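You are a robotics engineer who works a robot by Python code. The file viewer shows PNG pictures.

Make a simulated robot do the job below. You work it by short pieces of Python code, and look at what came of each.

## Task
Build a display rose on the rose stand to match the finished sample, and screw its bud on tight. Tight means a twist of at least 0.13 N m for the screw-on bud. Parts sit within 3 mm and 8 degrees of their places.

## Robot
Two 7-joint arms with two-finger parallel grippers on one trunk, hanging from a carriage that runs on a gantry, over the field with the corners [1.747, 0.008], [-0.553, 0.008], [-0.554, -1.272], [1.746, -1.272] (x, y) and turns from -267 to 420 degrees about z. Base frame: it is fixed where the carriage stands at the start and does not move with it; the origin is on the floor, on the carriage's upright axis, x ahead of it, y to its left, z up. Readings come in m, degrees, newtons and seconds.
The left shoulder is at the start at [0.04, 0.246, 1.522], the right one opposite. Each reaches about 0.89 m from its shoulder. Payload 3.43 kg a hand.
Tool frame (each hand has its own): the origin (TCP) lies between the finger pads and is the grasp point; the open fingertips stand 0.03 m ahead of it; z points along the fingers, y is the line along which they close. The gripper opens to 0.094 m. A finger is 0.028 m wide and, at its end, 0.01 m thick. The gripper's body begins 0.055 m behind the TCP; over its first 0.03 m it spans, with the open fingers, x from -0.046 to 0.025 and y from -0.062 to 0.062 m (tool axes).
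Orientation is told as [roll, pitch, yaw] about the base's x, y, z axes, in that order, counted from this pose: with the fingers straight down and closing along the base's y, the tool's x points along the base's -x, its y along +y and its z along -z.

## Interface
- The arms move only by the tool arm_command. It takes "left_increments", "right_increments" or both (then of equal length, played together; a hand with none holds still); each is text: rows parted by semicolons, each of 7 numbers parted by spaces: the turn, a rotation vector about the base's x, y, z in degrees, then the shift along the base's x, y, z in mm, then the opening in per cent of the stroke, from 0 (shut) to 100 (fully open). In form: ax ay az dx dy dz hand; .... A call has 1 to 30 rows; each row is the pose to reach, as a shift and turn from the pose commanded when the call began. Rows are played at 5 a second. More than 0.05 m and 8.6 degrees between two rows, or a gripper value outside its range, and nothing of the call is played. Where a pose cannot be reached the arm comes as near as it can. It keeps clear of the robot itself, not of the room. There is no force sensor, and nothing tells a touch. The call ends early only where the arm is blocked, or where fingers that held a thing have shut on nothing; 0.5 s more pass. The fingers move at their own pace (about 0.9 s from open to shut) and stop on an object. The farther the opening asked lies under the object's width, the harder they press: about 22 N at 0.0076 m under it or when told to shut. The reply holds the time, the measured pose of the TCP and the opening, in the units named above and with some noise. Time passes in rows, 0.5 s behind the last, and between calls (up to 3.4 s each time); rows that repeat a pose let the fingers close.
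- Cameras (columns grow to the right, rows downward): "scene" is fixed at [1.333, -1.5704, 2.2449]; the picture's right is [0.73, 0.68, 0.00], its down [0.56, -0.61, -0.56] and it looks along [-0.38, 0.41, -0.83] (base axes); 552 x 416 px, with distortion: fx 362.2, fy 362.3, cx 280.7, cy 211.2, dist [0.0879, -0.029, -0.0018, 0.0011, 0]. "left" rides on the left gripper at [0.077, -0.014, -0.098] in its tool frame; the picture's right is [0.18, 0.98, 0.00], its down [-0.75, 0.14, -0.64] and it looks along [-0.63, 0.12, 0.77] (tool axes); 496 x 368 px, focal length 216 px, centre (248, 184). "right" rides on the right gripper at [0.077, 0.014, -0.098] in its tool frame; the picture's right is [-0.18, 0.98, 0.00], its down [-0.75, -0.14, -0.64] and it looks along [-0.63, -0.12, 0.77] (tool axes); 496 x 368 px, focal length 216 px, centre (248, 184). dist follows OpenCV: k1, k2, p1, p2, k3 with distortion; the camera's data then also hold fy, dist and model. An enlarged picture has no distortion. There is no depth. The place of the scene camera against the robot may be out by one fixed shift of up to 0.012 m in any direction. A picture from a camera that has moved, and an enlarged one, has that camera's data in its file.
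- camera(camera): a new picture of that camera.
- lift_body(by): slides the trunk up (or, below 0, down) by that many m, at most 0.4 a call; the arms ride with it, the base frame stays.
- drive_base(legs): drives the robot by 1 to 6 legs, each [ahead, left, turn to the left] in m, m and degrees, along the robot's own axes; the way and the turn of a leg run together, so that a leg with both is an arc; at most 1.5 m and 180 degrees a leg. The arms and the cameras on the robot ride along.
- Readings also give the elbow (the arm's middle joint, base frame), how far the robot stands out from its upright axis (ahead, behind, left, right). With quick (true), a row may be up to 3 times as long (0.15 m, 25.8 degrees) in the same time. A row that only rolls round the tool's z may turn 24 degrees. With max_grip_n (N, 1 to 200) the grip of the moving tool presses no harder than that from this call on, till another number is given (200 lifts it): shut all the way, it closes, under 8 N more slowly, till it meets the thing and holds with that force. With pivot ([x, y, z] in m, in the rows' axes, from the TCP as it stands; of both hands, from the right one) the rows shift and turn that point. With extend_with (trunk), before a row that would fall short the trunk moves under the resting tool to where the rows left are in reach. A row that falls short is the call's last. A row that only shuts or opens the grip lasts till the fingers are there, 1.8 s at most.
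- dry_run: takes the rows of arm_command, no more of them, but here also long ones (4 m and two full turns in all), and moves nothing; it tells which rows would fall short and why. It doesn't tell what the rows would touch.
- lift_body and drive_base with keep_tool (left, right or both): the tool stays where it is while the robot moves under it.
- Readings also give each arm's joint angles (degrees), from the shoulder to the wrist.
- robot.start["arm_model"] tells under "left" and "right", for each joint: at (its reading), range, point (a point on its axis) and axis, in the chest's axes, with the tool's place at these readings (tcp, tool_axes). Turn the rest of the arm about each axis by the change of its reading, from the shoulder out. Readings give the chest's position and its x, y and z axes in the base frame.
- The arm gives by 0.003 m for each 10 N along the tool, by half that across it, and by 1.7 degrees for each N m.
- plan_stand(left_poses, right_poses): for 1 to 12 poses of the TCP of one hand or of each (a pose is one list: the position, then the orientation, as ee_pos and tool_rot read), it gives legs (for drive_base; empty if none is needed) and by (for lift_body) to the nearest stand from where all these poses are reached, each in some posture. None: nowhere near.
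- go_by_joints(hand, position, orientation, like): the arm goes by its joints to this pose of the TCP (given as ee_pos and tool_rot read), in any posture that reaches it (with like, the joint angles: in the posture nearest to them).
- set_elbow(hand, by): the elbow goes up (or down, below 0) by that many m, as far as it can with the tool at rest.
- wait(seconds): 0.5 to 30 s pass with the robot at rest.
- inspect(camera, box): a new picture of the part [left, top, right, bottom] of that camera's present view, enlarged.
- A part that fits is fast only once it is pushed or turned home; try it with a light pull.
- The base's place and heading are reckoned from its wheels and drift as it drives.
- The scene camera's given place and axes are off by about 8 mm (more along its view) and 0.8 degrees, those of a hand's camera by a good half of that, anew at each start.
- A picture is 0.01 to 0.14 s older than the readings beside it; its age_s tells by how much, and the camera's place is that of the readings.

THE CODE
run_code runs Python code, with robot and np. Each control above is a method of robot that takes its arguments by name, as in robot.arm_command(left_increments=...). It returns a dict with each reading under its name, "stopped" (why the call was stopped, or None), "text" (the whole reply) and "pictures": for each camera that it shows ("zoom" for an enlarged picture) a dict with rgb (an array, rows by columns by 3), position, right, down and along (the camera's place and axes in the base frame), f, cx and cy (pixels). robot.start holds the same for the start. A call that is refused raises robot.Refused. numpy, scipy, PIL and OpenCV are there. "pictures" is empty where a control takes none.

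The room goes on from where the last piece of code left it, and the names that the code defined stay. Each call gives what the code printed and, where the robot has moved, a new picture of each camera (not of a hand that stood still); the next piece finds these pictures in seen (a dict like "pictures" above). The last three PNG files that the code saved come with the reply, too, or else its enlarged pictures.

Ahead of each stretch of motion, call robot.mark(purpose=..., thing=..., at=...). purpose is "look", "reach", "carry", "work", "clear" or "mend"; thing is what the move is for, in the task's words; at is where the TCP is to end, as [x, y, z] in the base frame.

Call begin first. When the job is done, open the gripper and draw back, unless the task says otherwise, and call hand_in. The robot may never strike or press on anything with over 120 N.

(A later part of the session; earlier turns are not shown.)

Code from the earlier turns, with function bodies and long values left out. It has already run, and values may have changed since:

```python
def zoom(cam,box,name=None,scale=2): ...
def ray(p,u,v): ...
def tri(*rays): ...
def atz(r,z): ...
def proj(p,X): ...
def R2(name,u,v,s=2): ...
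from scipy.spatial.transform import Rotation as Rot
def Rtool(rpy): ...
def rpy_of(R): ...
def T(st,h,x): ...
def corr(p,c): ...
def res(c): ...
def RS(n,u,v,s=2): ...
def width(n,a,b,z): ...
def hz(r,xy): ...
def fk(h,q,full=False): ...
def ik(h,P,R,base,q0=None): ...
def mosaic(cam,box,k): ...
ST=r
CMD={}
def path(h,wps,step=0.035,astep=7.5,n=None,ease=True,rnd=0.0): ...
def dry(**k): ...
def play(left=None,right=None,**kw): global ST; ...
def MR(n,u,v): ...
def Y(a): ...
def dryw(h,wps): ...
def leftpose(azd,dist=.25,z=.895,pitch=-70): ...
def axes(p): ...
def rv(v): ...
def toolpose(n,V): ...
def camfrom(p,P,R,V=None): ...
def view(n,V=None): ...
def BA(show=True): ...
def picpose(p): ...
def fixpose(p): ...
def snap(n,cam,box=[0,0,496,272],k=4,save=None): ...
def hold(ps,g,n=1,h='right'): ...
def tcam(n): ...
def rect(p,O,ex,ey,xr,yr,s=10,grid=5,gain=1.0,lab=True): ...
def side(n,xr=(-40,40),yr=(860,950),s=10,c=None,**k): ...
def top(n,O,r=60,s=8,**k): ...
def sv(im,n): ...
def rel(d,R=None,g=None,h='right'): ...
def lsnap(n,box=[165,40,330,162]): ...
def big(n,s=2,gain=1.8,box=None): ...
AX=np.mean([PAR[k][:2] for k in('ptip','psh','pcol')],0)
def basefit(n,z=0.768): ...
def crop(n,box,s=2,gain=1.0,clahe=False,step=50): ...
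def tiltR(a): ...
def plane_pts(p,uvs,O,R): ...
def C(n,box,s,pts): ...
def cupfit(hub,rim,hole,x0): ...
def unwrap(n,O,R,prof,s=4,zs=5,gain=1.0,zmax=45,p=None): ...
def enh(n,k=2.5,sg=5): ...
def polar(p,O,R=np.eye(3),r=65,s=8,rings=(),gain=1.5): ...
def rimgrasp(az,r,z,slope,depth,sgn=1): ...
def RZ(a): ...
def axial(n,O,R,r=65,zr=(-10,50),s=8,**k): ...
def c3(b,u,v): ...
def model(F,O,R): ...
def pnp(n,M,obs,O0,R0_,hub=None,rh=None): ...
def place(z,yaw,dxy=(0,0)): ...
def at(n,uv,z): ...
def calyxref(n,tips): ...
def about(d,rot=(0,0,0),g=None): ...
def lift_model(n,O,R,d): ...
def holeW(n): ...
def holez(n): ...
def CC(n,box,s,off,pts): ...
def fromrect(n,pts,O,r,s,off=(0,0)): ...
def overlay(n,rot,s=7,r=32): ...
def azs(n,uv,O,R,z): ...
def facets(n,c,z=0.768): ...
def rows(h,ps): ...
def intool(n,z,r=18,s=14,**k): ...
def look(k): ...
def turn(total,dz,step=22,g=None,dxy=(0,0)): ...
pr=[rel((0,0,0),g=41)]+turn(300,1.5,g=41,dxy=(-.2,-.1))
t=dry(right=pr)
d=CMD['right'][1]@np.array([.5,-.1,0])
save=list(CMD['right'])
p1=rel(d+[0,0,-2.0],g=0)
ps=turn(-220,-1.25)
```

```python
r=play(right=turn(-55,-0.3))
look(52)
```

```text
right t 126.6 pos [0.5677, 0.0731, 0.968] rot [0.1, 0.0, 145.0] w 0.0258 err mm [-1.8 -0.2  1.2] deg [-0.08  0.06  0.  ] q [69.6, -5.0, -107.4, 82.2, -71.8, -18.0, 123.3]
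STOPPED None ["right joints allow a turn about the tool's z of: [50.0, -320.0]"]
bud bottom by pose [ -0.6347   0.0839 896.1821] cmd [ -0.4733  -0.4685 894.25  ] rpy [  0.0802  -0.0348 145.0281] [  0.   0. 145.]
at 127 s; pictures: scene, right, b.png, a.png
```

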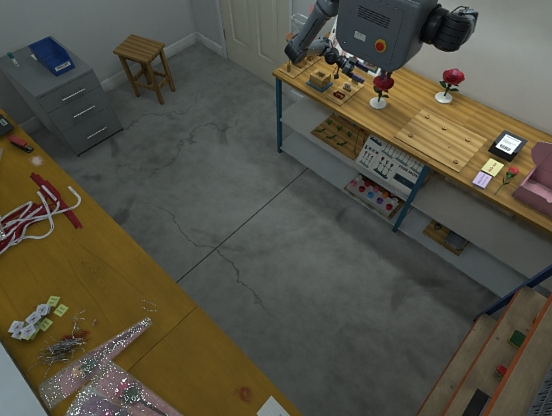

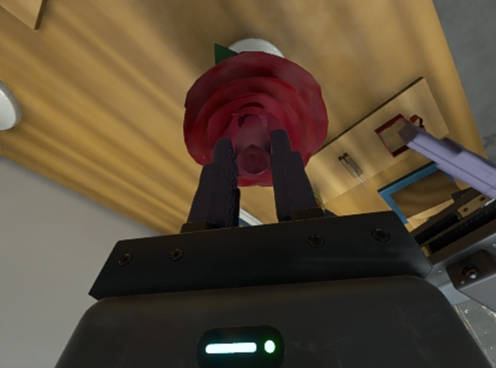

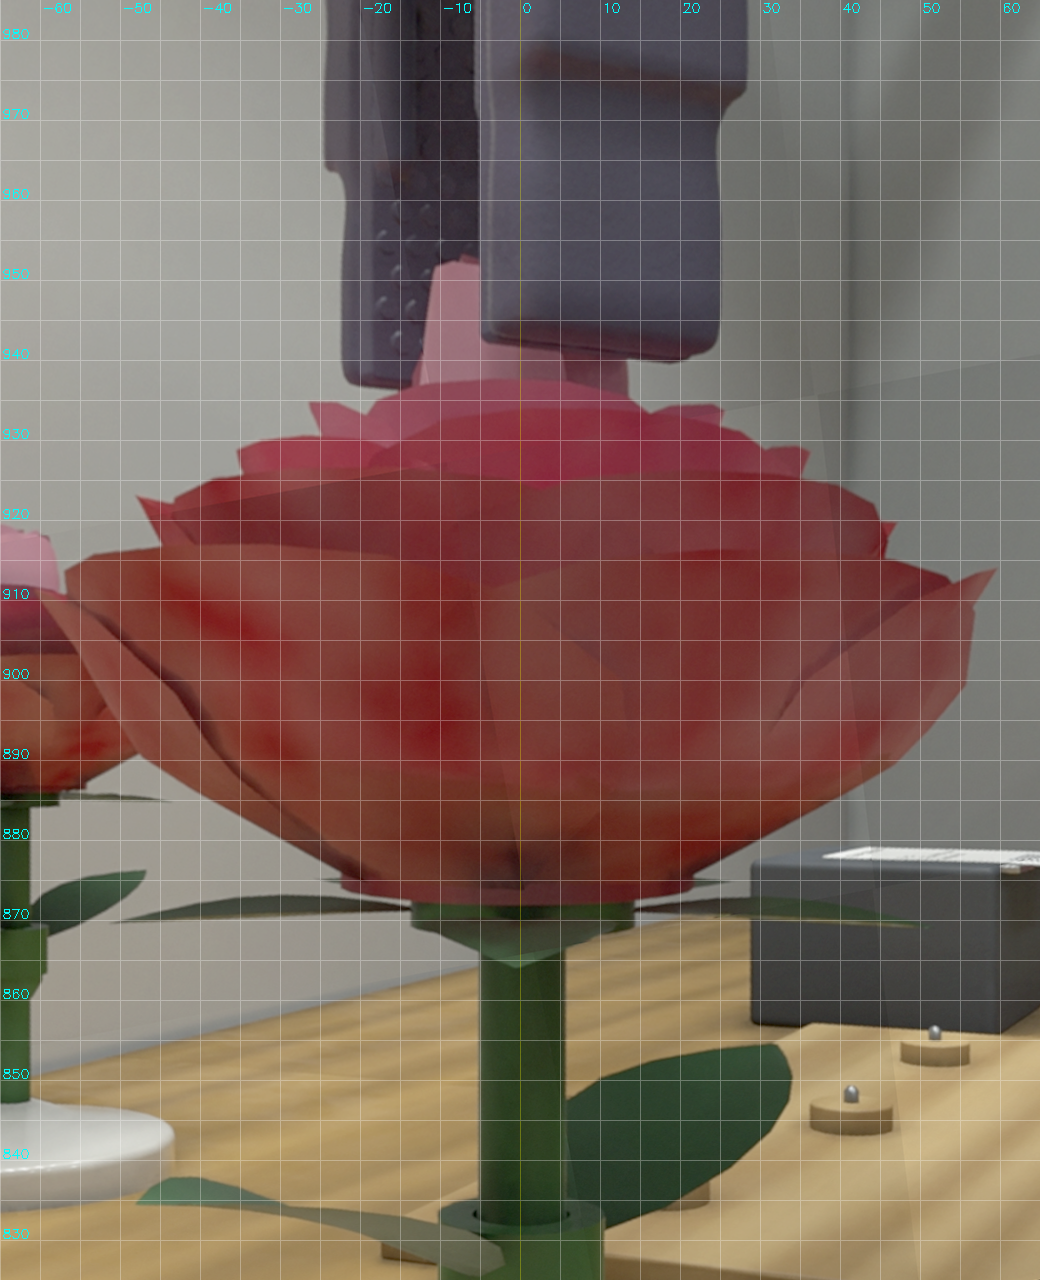

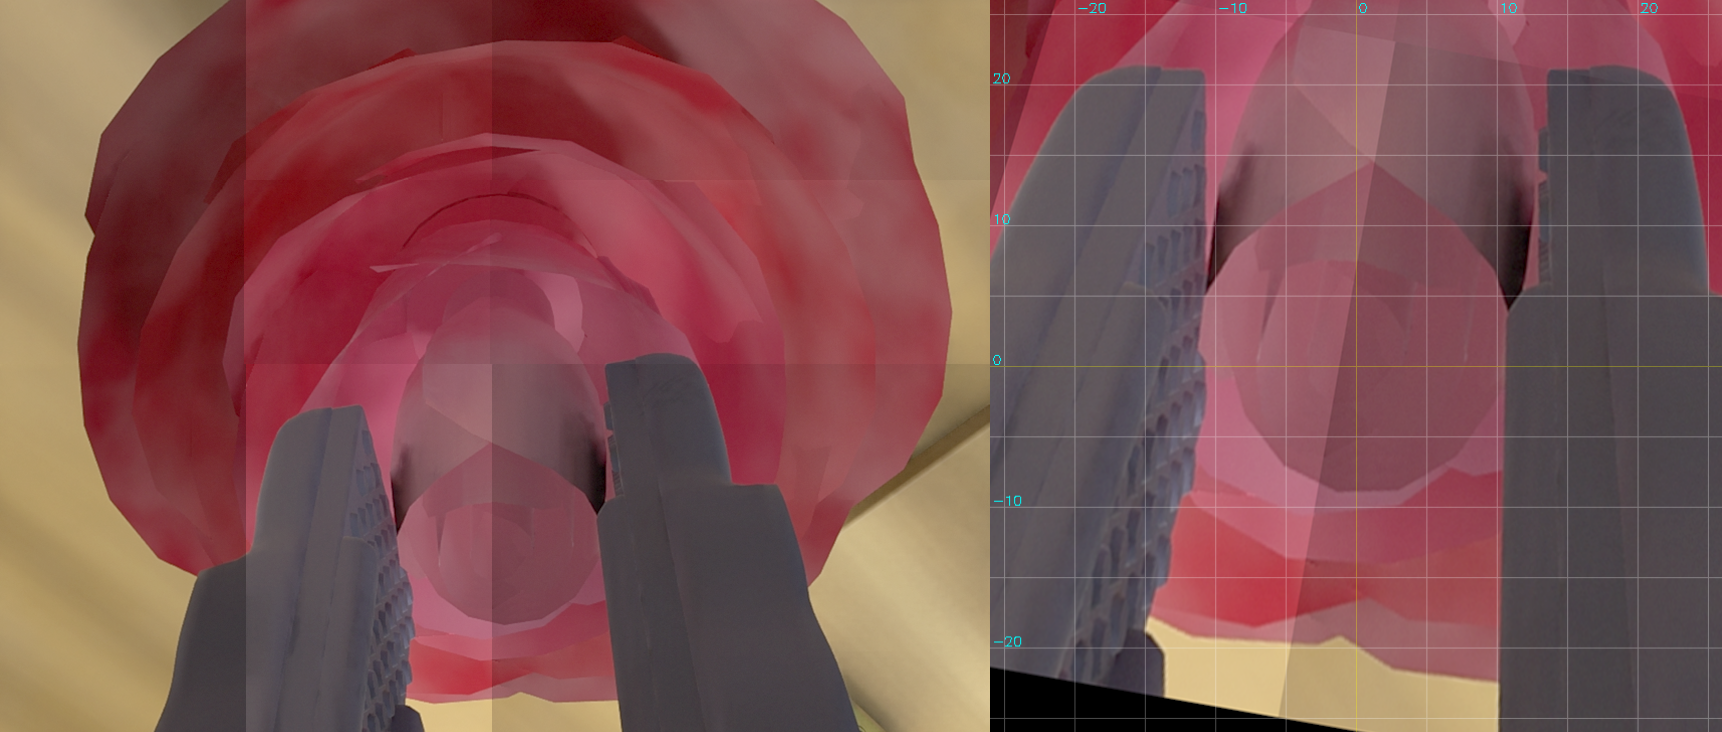

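```python
save=list(CMD['right'])
p1=rel((0,0,1.3),g=41)
CMD['right']=list(p1); ps=turn(240,1.3,g=41,dxy=(0.1,0.3)); CMD['right']=save
r=play(right=[p1,p1,p1]+ps)
look(53)
```

```text
right t 130.1 pos [0.5692, 0.0716, 0.9696] rot [0.2, 0.0, 24.9] w 0.0386 err mm [-0.4 -2.   0.3] deg [ 0.18  0.08 -0.1 ] q [80.4, -9.9, -121.1, 85.3, -59.9, -7.3, -108.0]
STOPPED None ["right joints allow a turn about the tool's z of: [290.0, -80.0]"]
bud bottom by pose [ -1.9362  -0.5954 896.2427] cmd [ -0.3733  -0.1685 896.85  ] rpy [ 0.2157 -0.0413 24.9555] [ 0.  0. 25.]
at 130 s; pictures: scene, right, b.png, a.png
```

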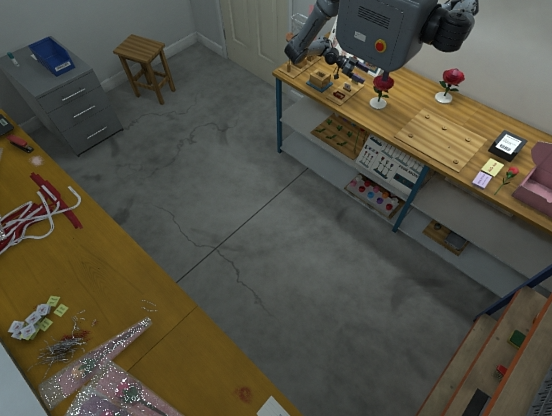

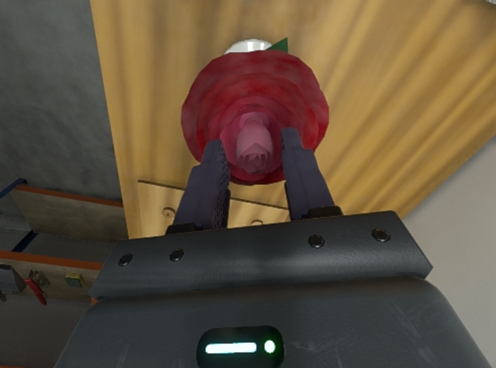

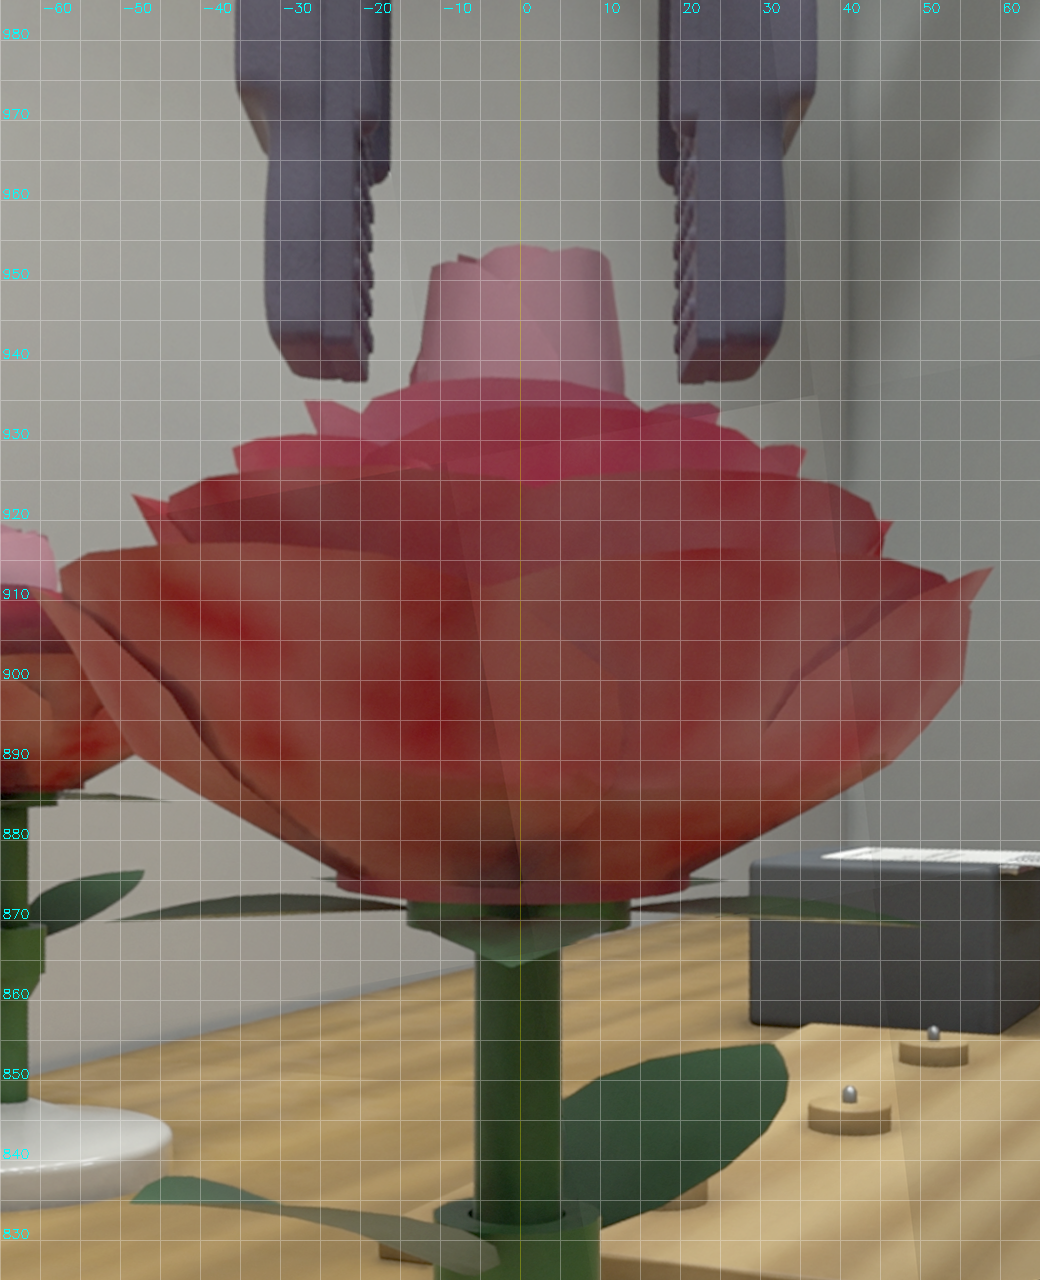

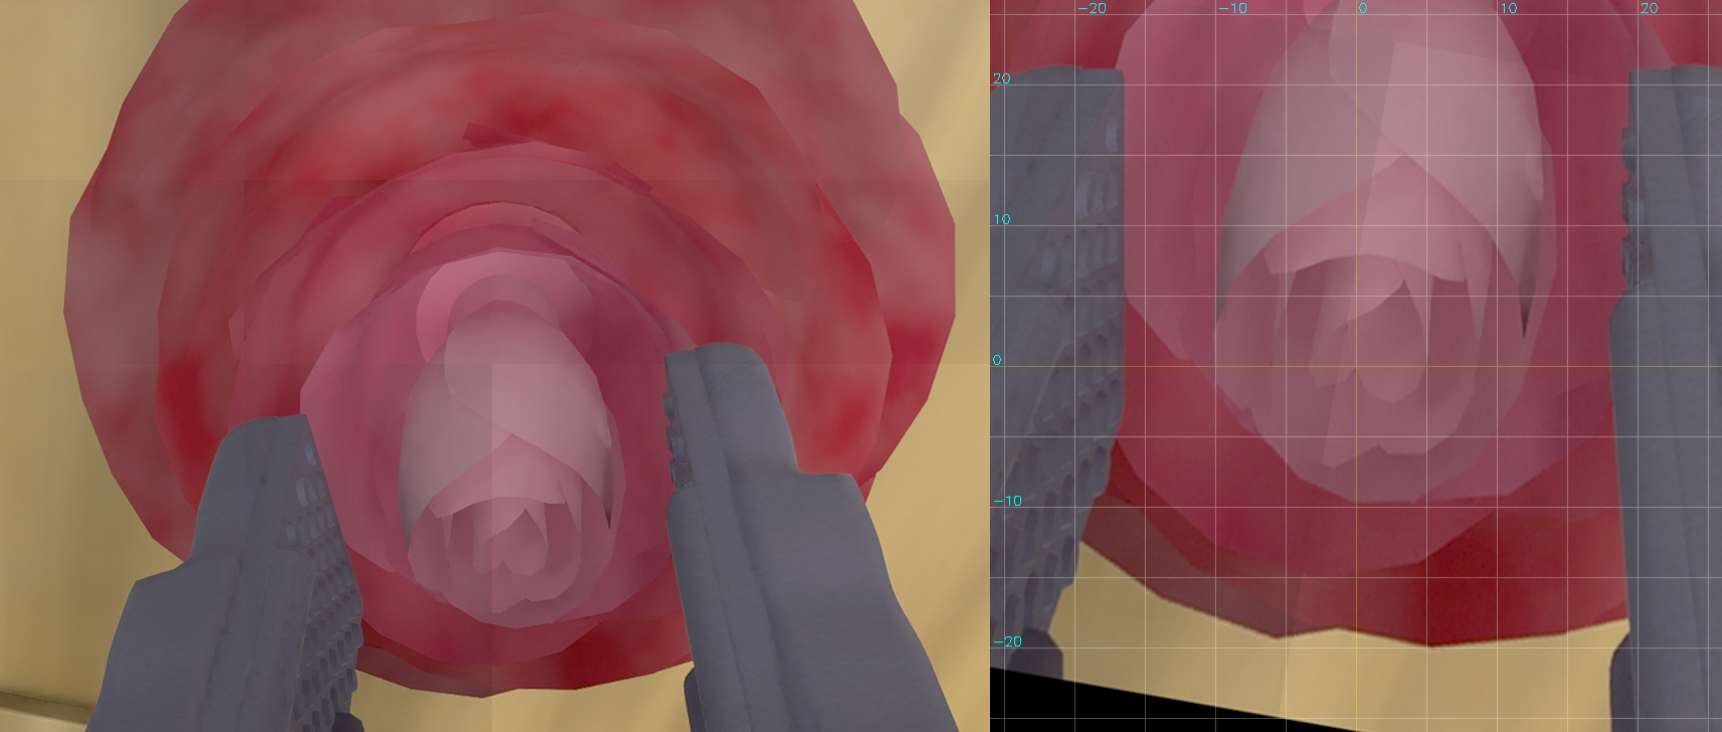

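```python
save=list(CMD['right'])
p0=rel((-0.1,0.5,0.3),g=0); p1=rel((-0.1,0.4,-3.0),g=0)
CMD['right']=list(p1); ps=turn(-55,-0.3,dxy=(0,-0.3)); CMD['right']=save
r=play(right=[p0,p1]+ps,max_grip_n=13)
look(54)
```

```text
right t 132.5 pos [0.5684, 0.0747, 0.9689] rot [0.1, -0.2, -29.9] w 0.0257 err mm [-1.1  1.   2.9] deg [-0.01 -0.22  0.1 ] q [72.8, -6.3, -111.3, 82.9, -69.0, -14.6, -59.4]
STOPPED None ["right joints allow a turn about the tool's z of: [240.0, -130.0]"]
bud bottom by pose [ -0.5857   0.8521 896.0865] cmd [ -0.4733  -0.0685 893.55  ] rpy [  0.1477  -0.2401 -29.8568] [  0.   0. -30.]
at 132 s; pictures: scene, right, b.png, a.png
```

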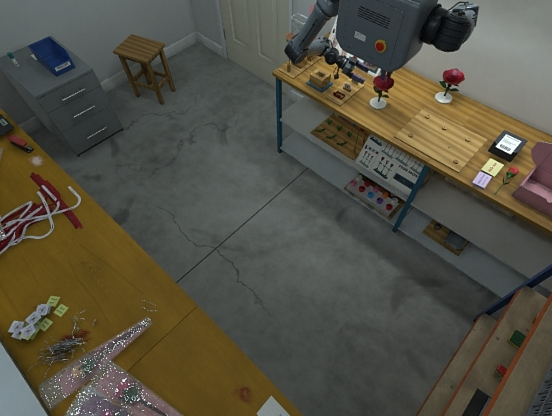

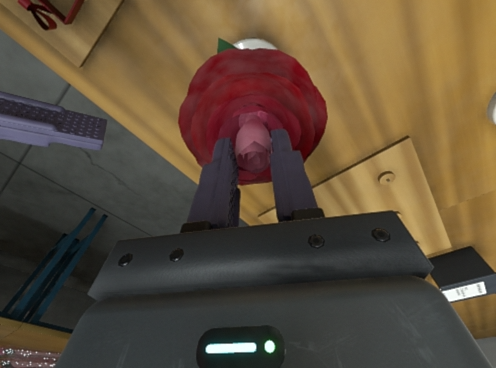

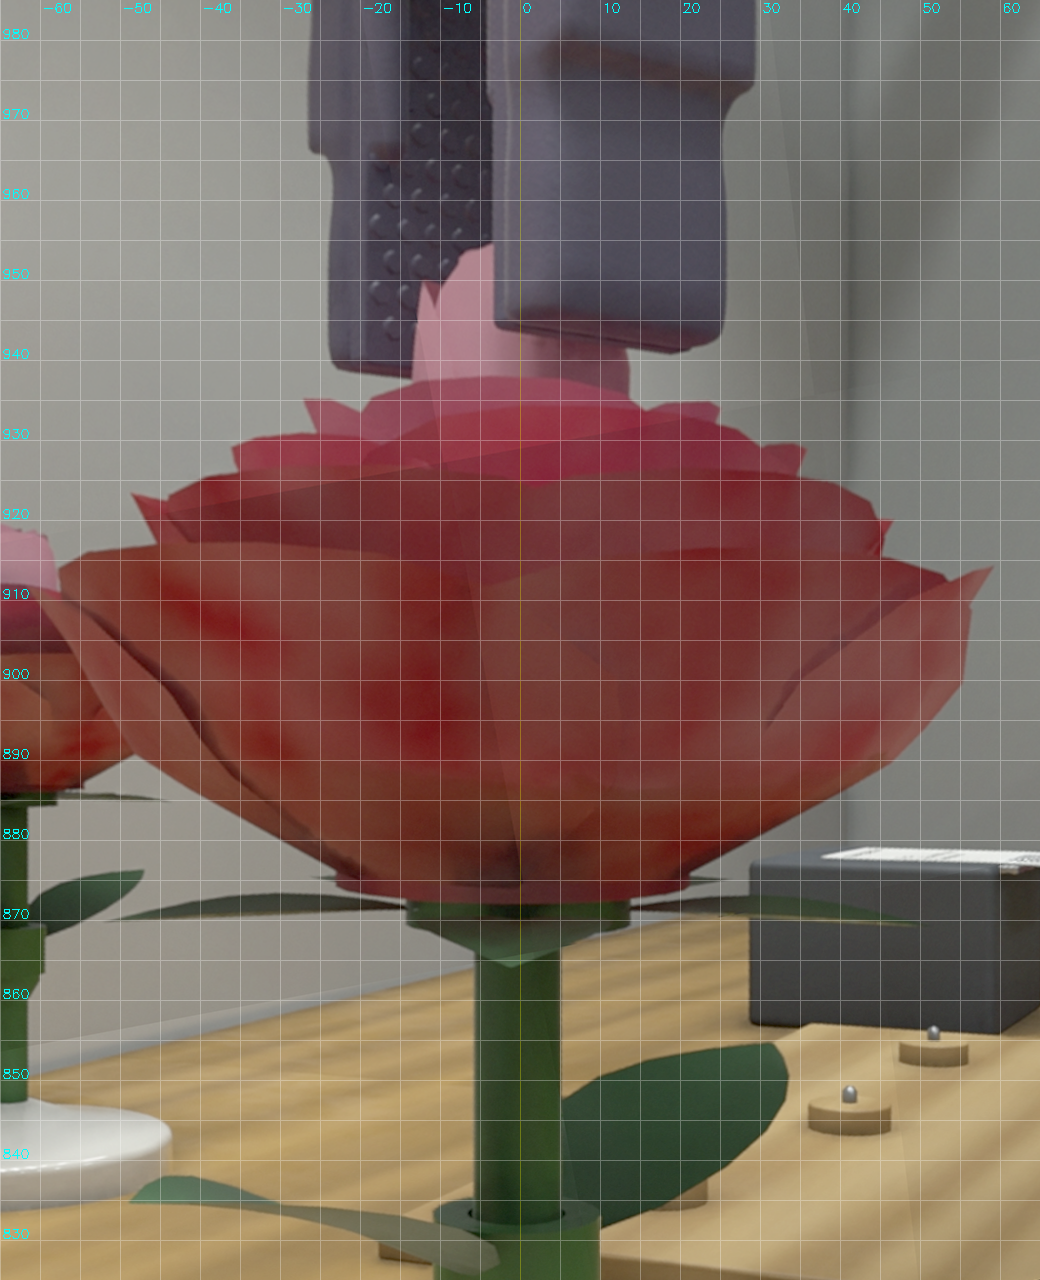

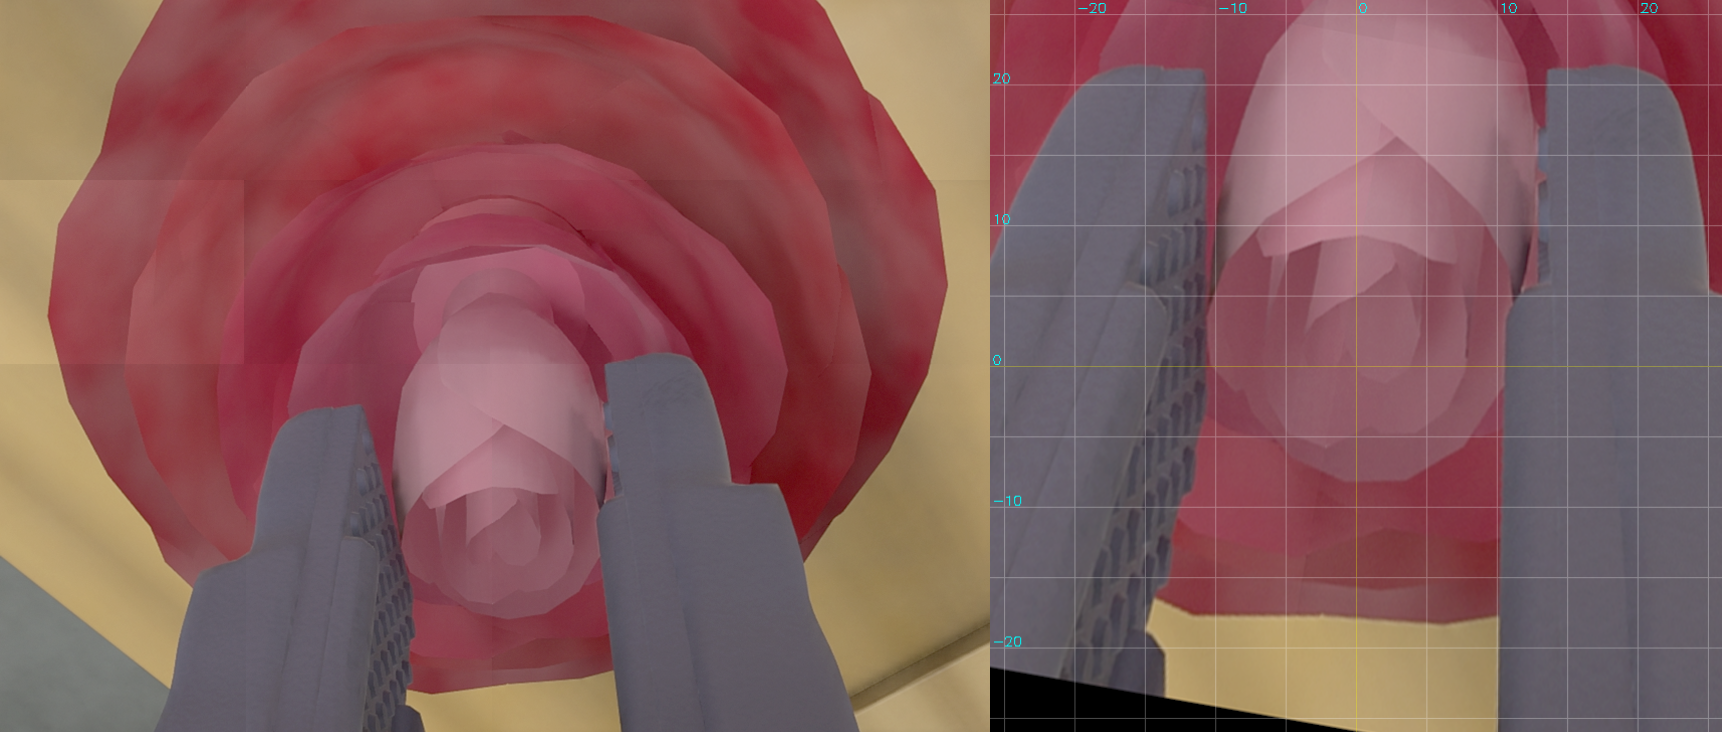

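```python
oh=np.array([0.0009,0,0.0725])
r=play(right=turn(-30,-0.17,step=15))
look(55)
```

```text
right t 133.6 pos [0.5684, 0.0746, 0.9687] rot [0.1, -0.1, -60.1] w 0.0257 err mm [-0.8  1.3  2.8] deg [-0.04 -0.14 -0.1 ] q [68.8, -4.8, -106.2, 81.9, -73.0, -18.9, -32.1]
STOPPED None ["right joints allow a turn about the tool's z of: [210.0, -160.0]"]
bud bottom by pose [ -1.1505   0.5396 897.2573] cmd [ -1.2527   0.3815 893.38  ] rpy [  0.1138  -0.1096 -60.116 ] [  0.   0. -60.]
at 134 s; pictures: scene, right, b.png, a.png
```

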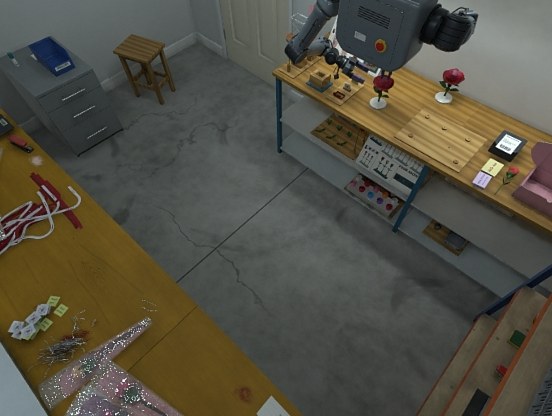

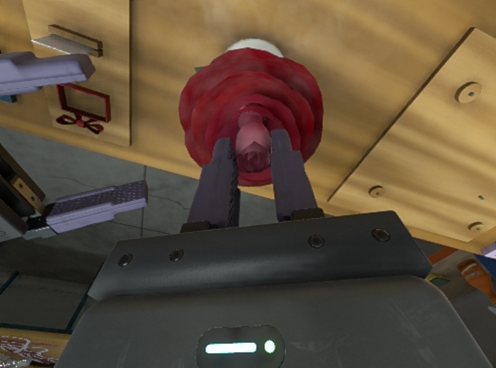

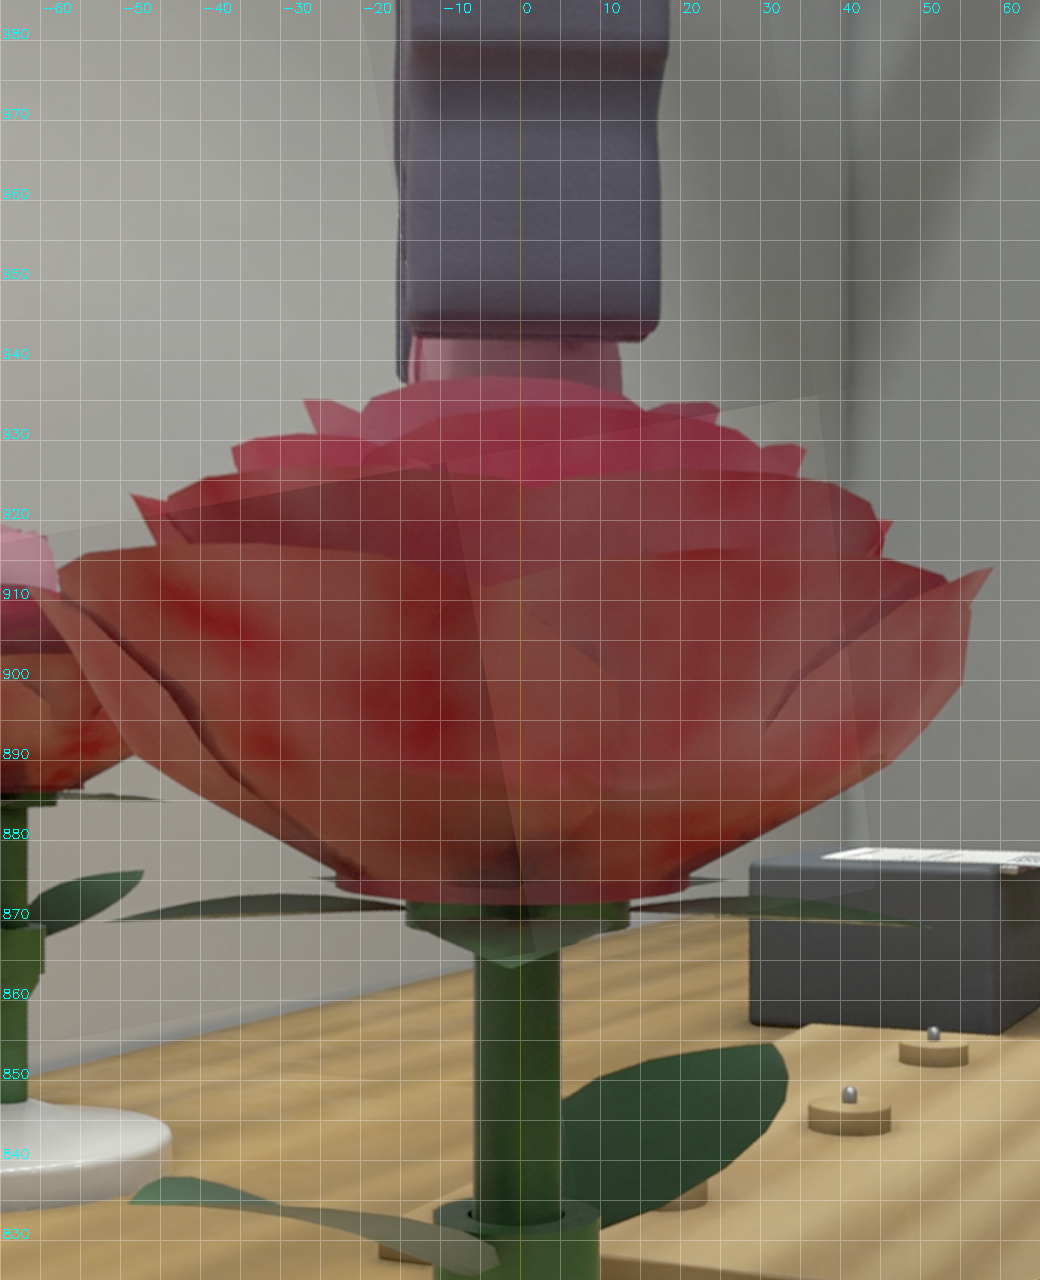

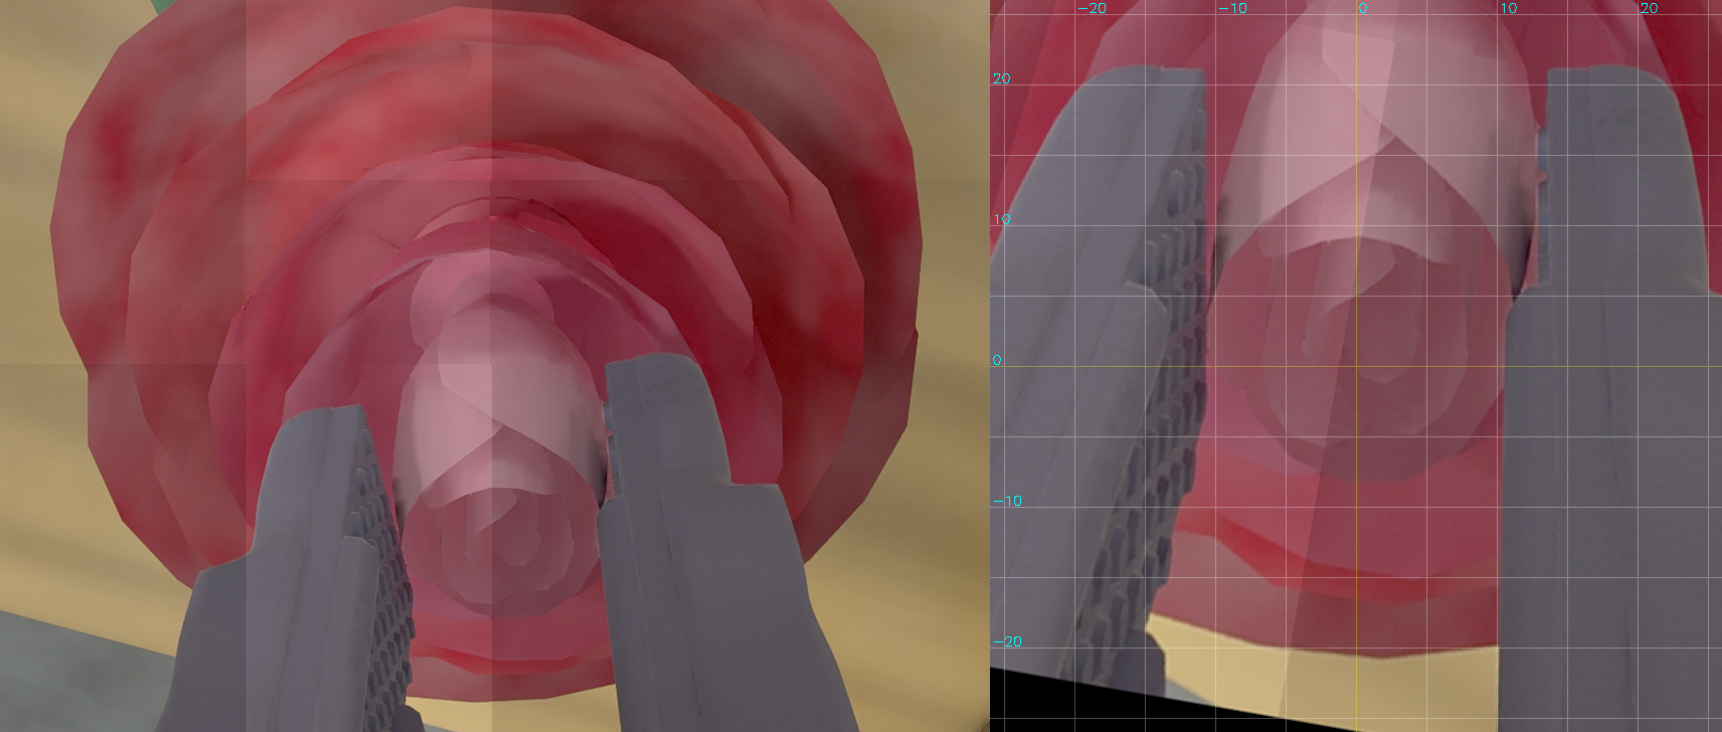

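```python
r=play(right=turn(-25,-0.15,step=15))
look(56)
```

```text
right t 134.5 pos [0.5684, 0.0747, 0.9685] rot [0.1, -0.3, -85.0] w 0.0257 err mm [-0.4  1.5  2.8] deg [-0.29 -0.13  0.  ] q [70.3, -5.3, -107.9, 82.3, -71.7, -17.2, -6.2]
STOPPED None ["right joints allow a turn about the tool's z of: [180.0, -190.0]"]
bud bottom by pose [ -0.9731   0.8404 895.8061] cmd [ -1.2527   0.3815 893.23  ] rpy [  0.1099  -0.2439 -84.9682] [  0.   0. -85.]
at 135 s; pictures: scene, right, b.png, a.png
```

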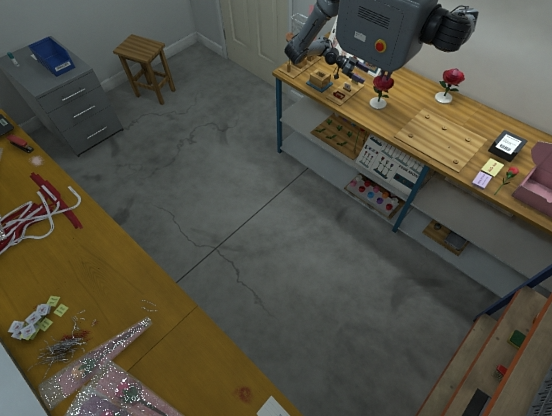

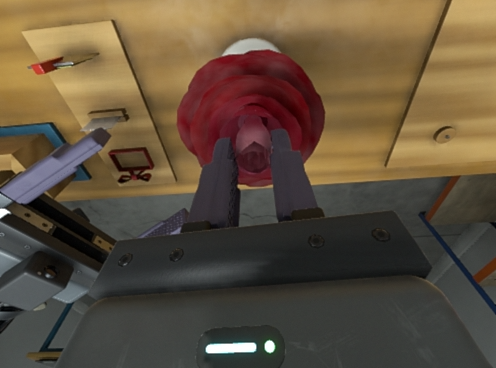

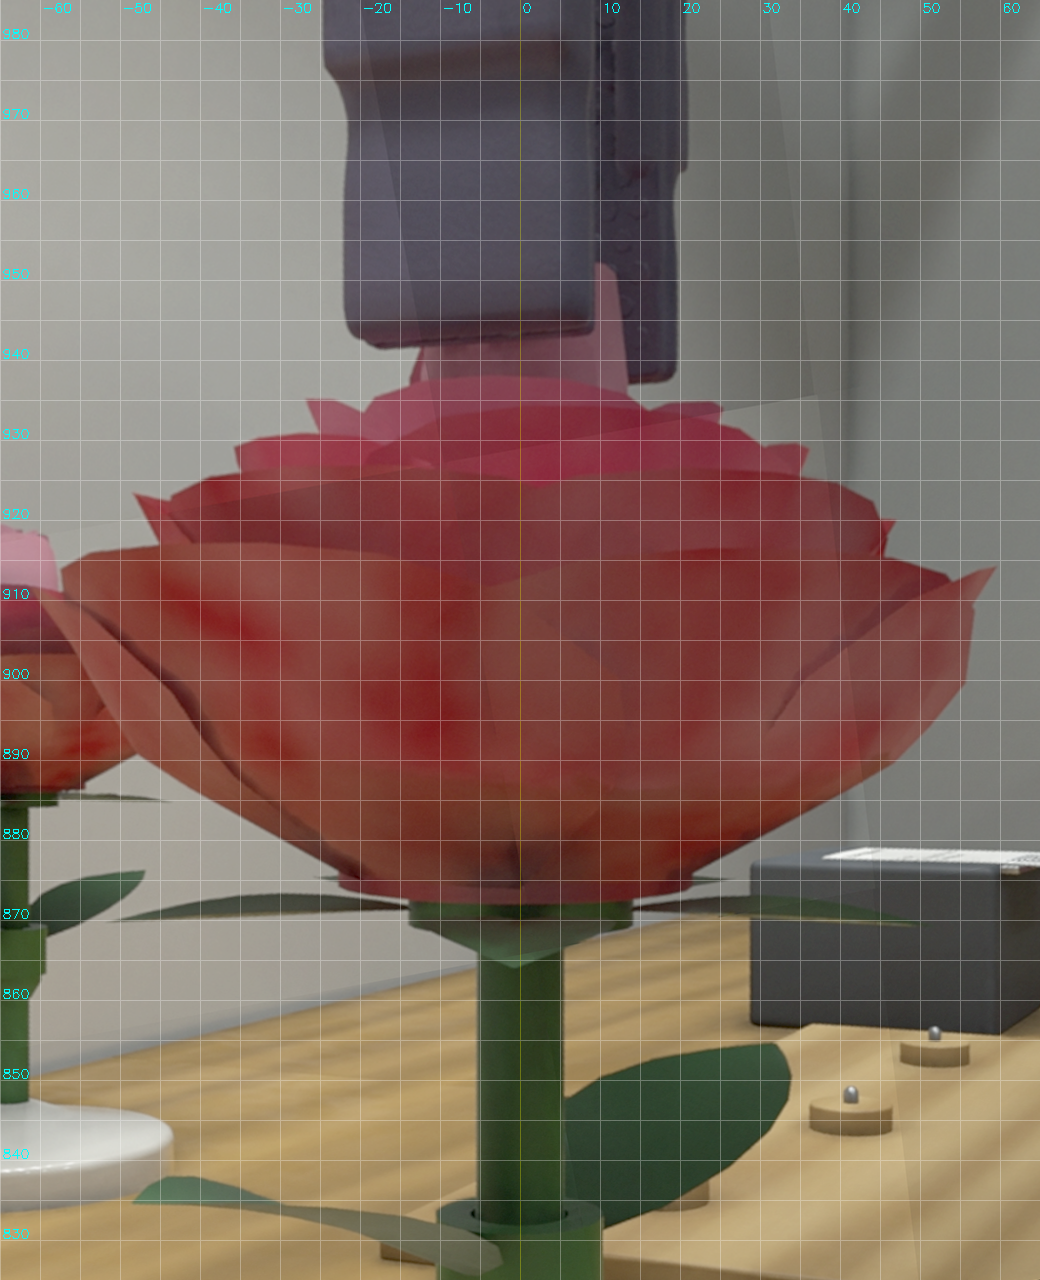

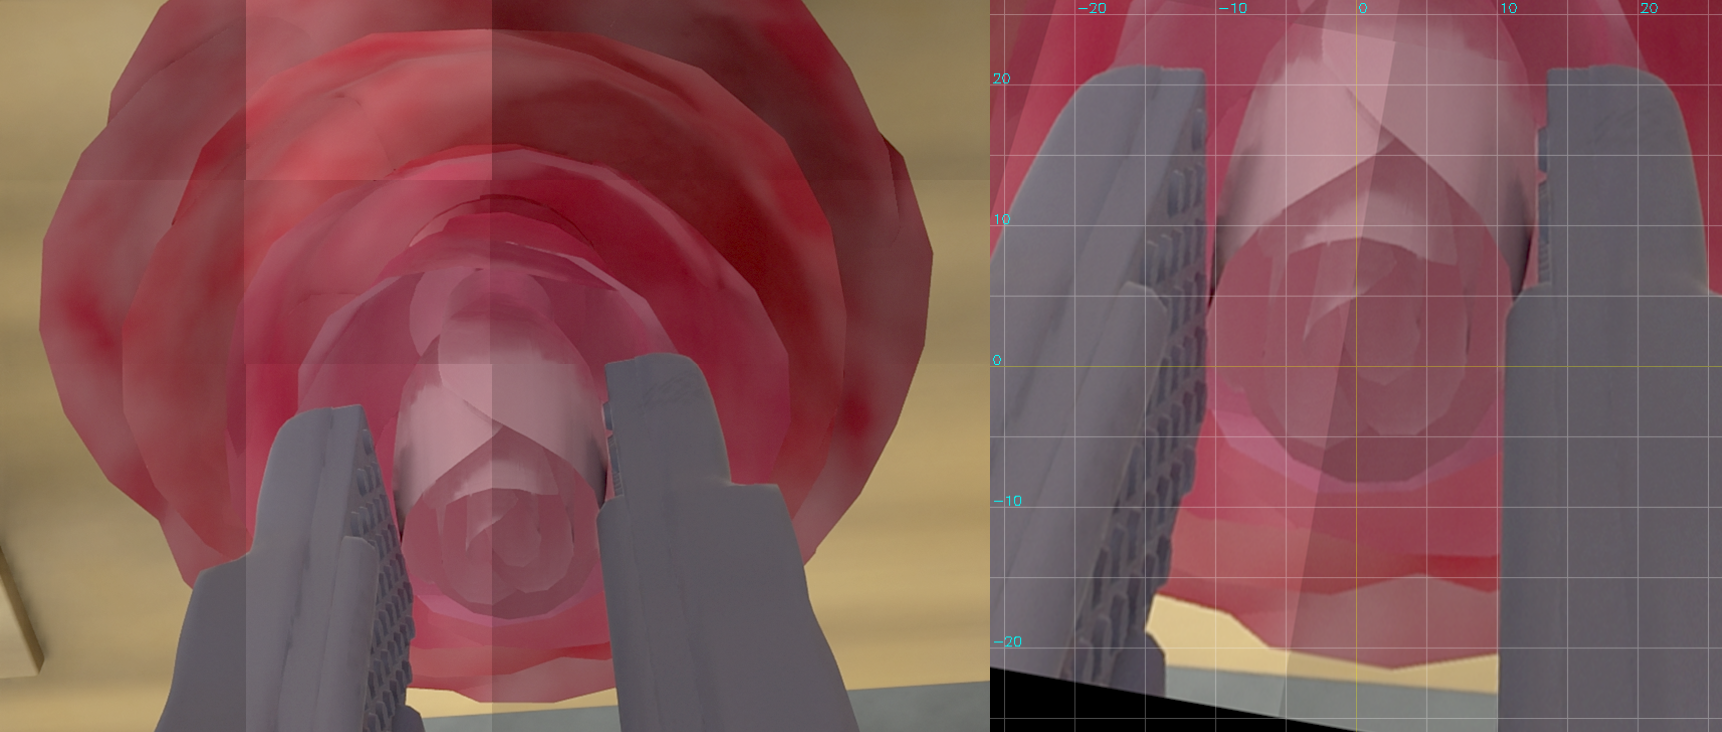

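```python
r=play(right=turn(-25,-0.15,step=15,dxy=(.1,.2)))
look(57)
```

```text
right t 135.4 pos [0.569, 0.0731, 0.9682] rot [0.1, 0.2, -109.8] w 0.0257 err mm [ 0.5 -0.4  2.6] deg [ 0.15 -0.16  0.2 ] q [69.5, -5.1, -107.1, 82.1, -72.3, -18.3, 18.2]
STOPPED None ["right joints allow a turn about the tool's z of: [160.0, -210.0]"]
bud bottom by pose [ -0.0461  -0.0651 895.9103] cmd [ -1.1527   0.5815 893.08  ] rpy [   0.1012    0.1741 -109.7194] [   0.    0. -110.]
at 135 s; pictures: scene, right, b.png, a.png
```

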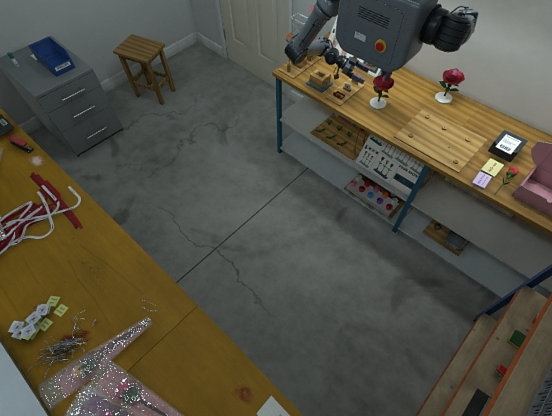

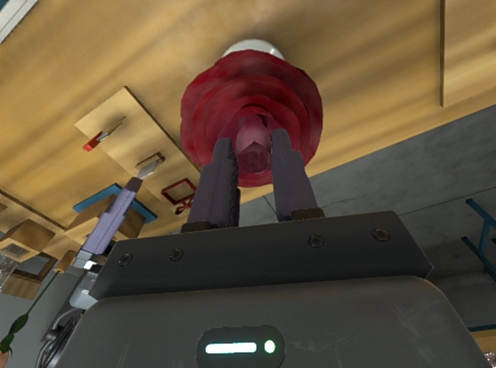

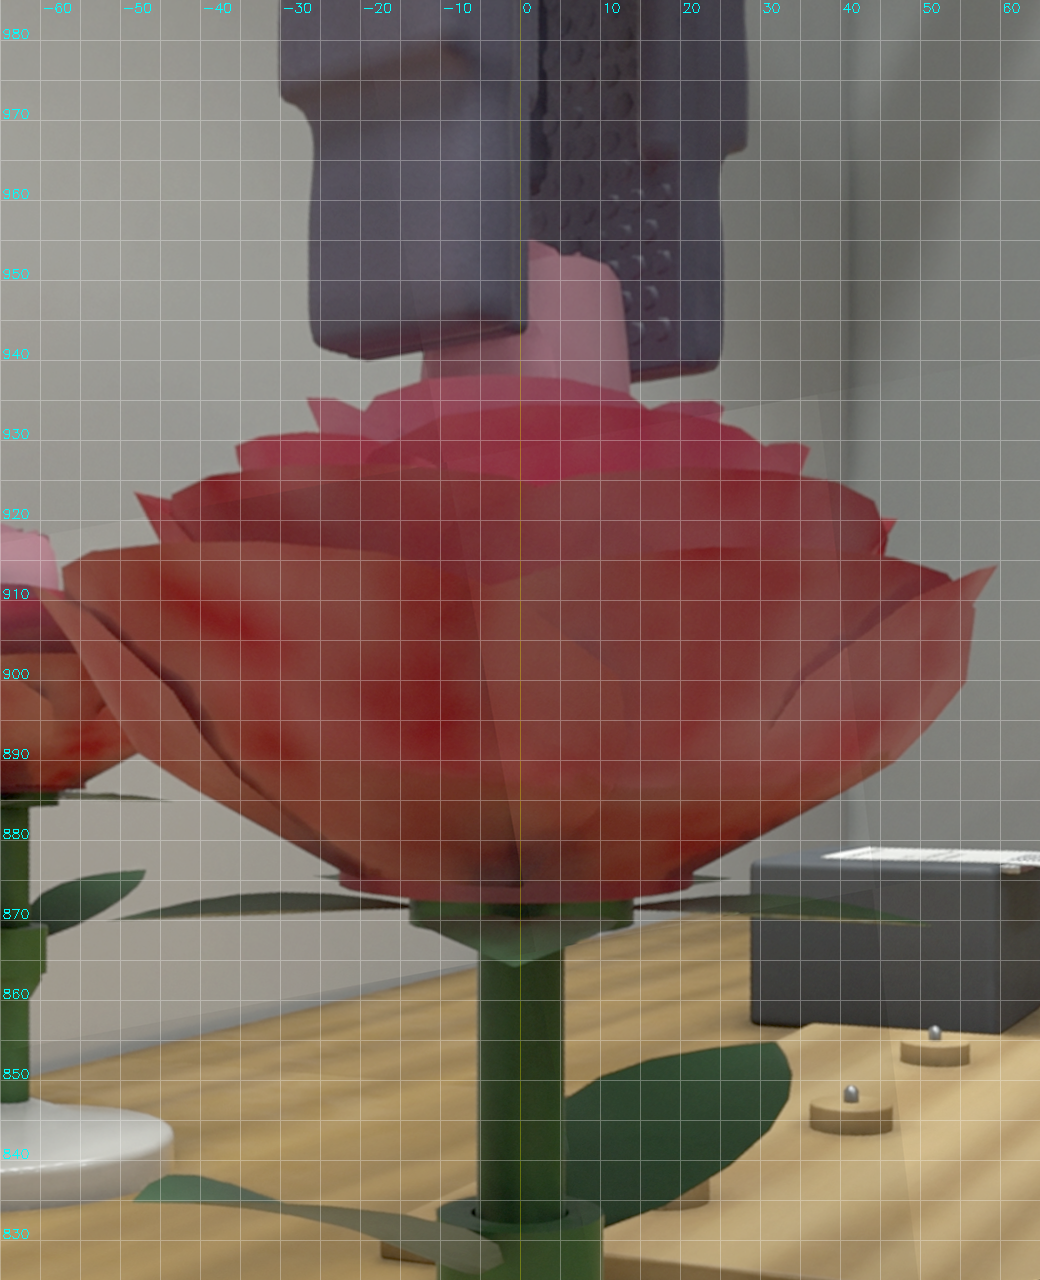

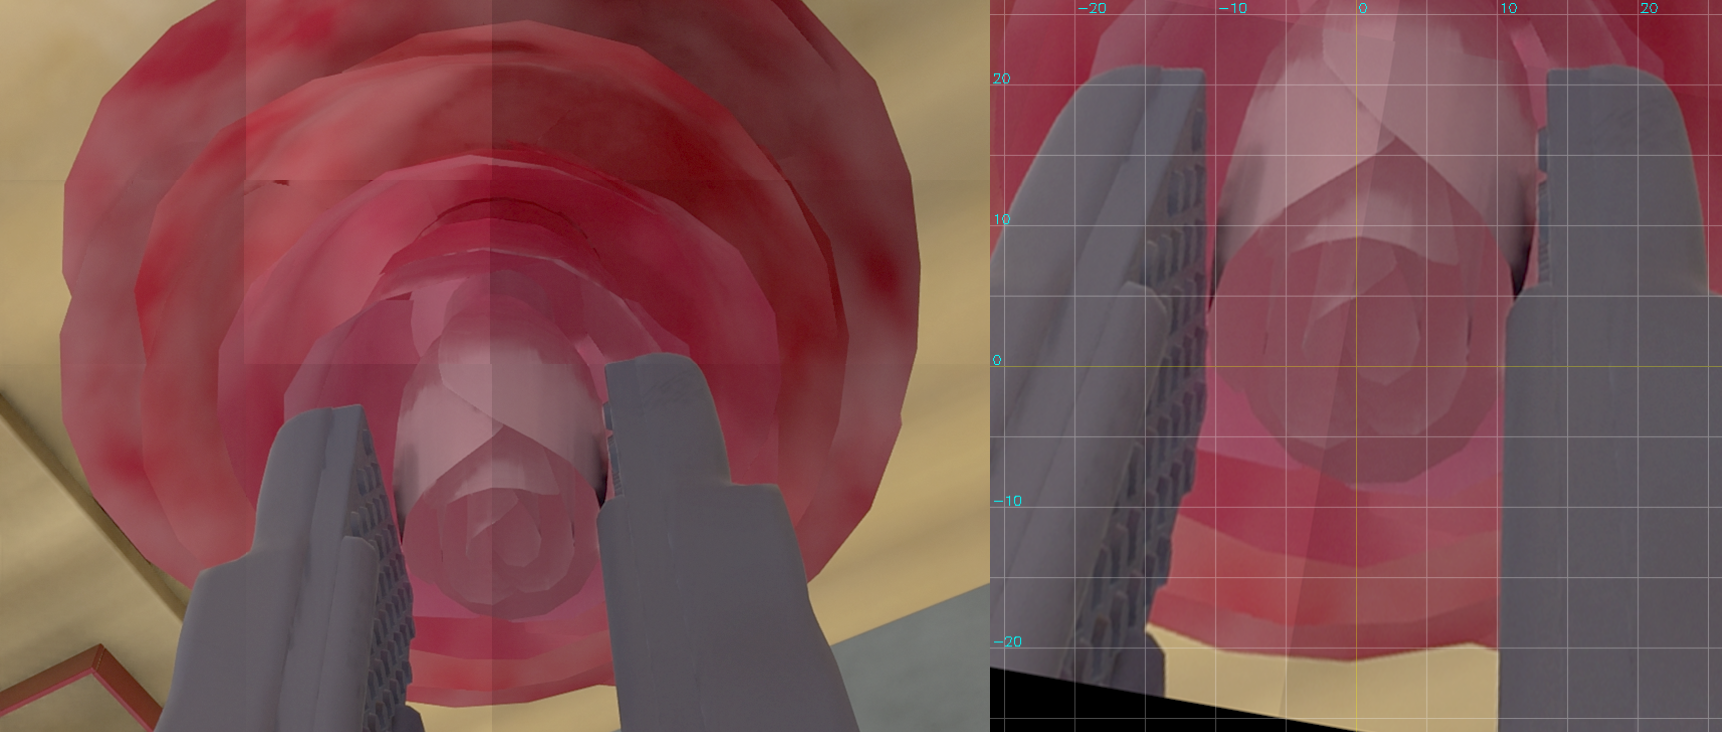

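```python
def avgpose(n=12):
    Ps=[];Rs=[]
    for i in range(n):
        c=robot.camera(camera='right')
        if 'right_tool_rot' in c: Ps.append(c['right_ee_pos']); Rs.append(np.degrees(Rot.from_matrix(Rtool(c['right_tool_rot'])@CMD['right'][1].T).as_rotvec()))
    if Ps: print('err',((np.mean(Ps,0)-CMD['right'][0])*1000).round(2),np.mean(Rs,0).round(3),'sd',np.std(Rs,0).round(3))
    else: print(list(c))
avgpose()
r=play(right=turn(-20,-0.12,step=10))
look(58); avgpose()
```

```text
['stopped', 'text', 'taken', 'pictures']
right t 136.4 pos [0.5686, 0.0735, 0.9681] rot [0.3, -0.1, -130.1] w 0.0257 err mm [ 0.4 -0.1  2.6] deg [-0.27 -0.17 -0.1 ] q [69.1, -5.2, -106.7, 81.4, -72.7, -18.2, 38.0]
STOPPED None ["right joints allow a turn about the tool's z of: [140.0, -230.0]"]
bud bottom by pose [ -0.091    0.2516 896.064 ] cmd [ -1.1527   0.5815 892.96  ] rpy [   0.3063    0.0393 -130.0801] [   0.    0. -130.]
['stopped', 'text', 'taken', 'pictures']
at 136 s; pictures: scene, right, b.png, a.png
```

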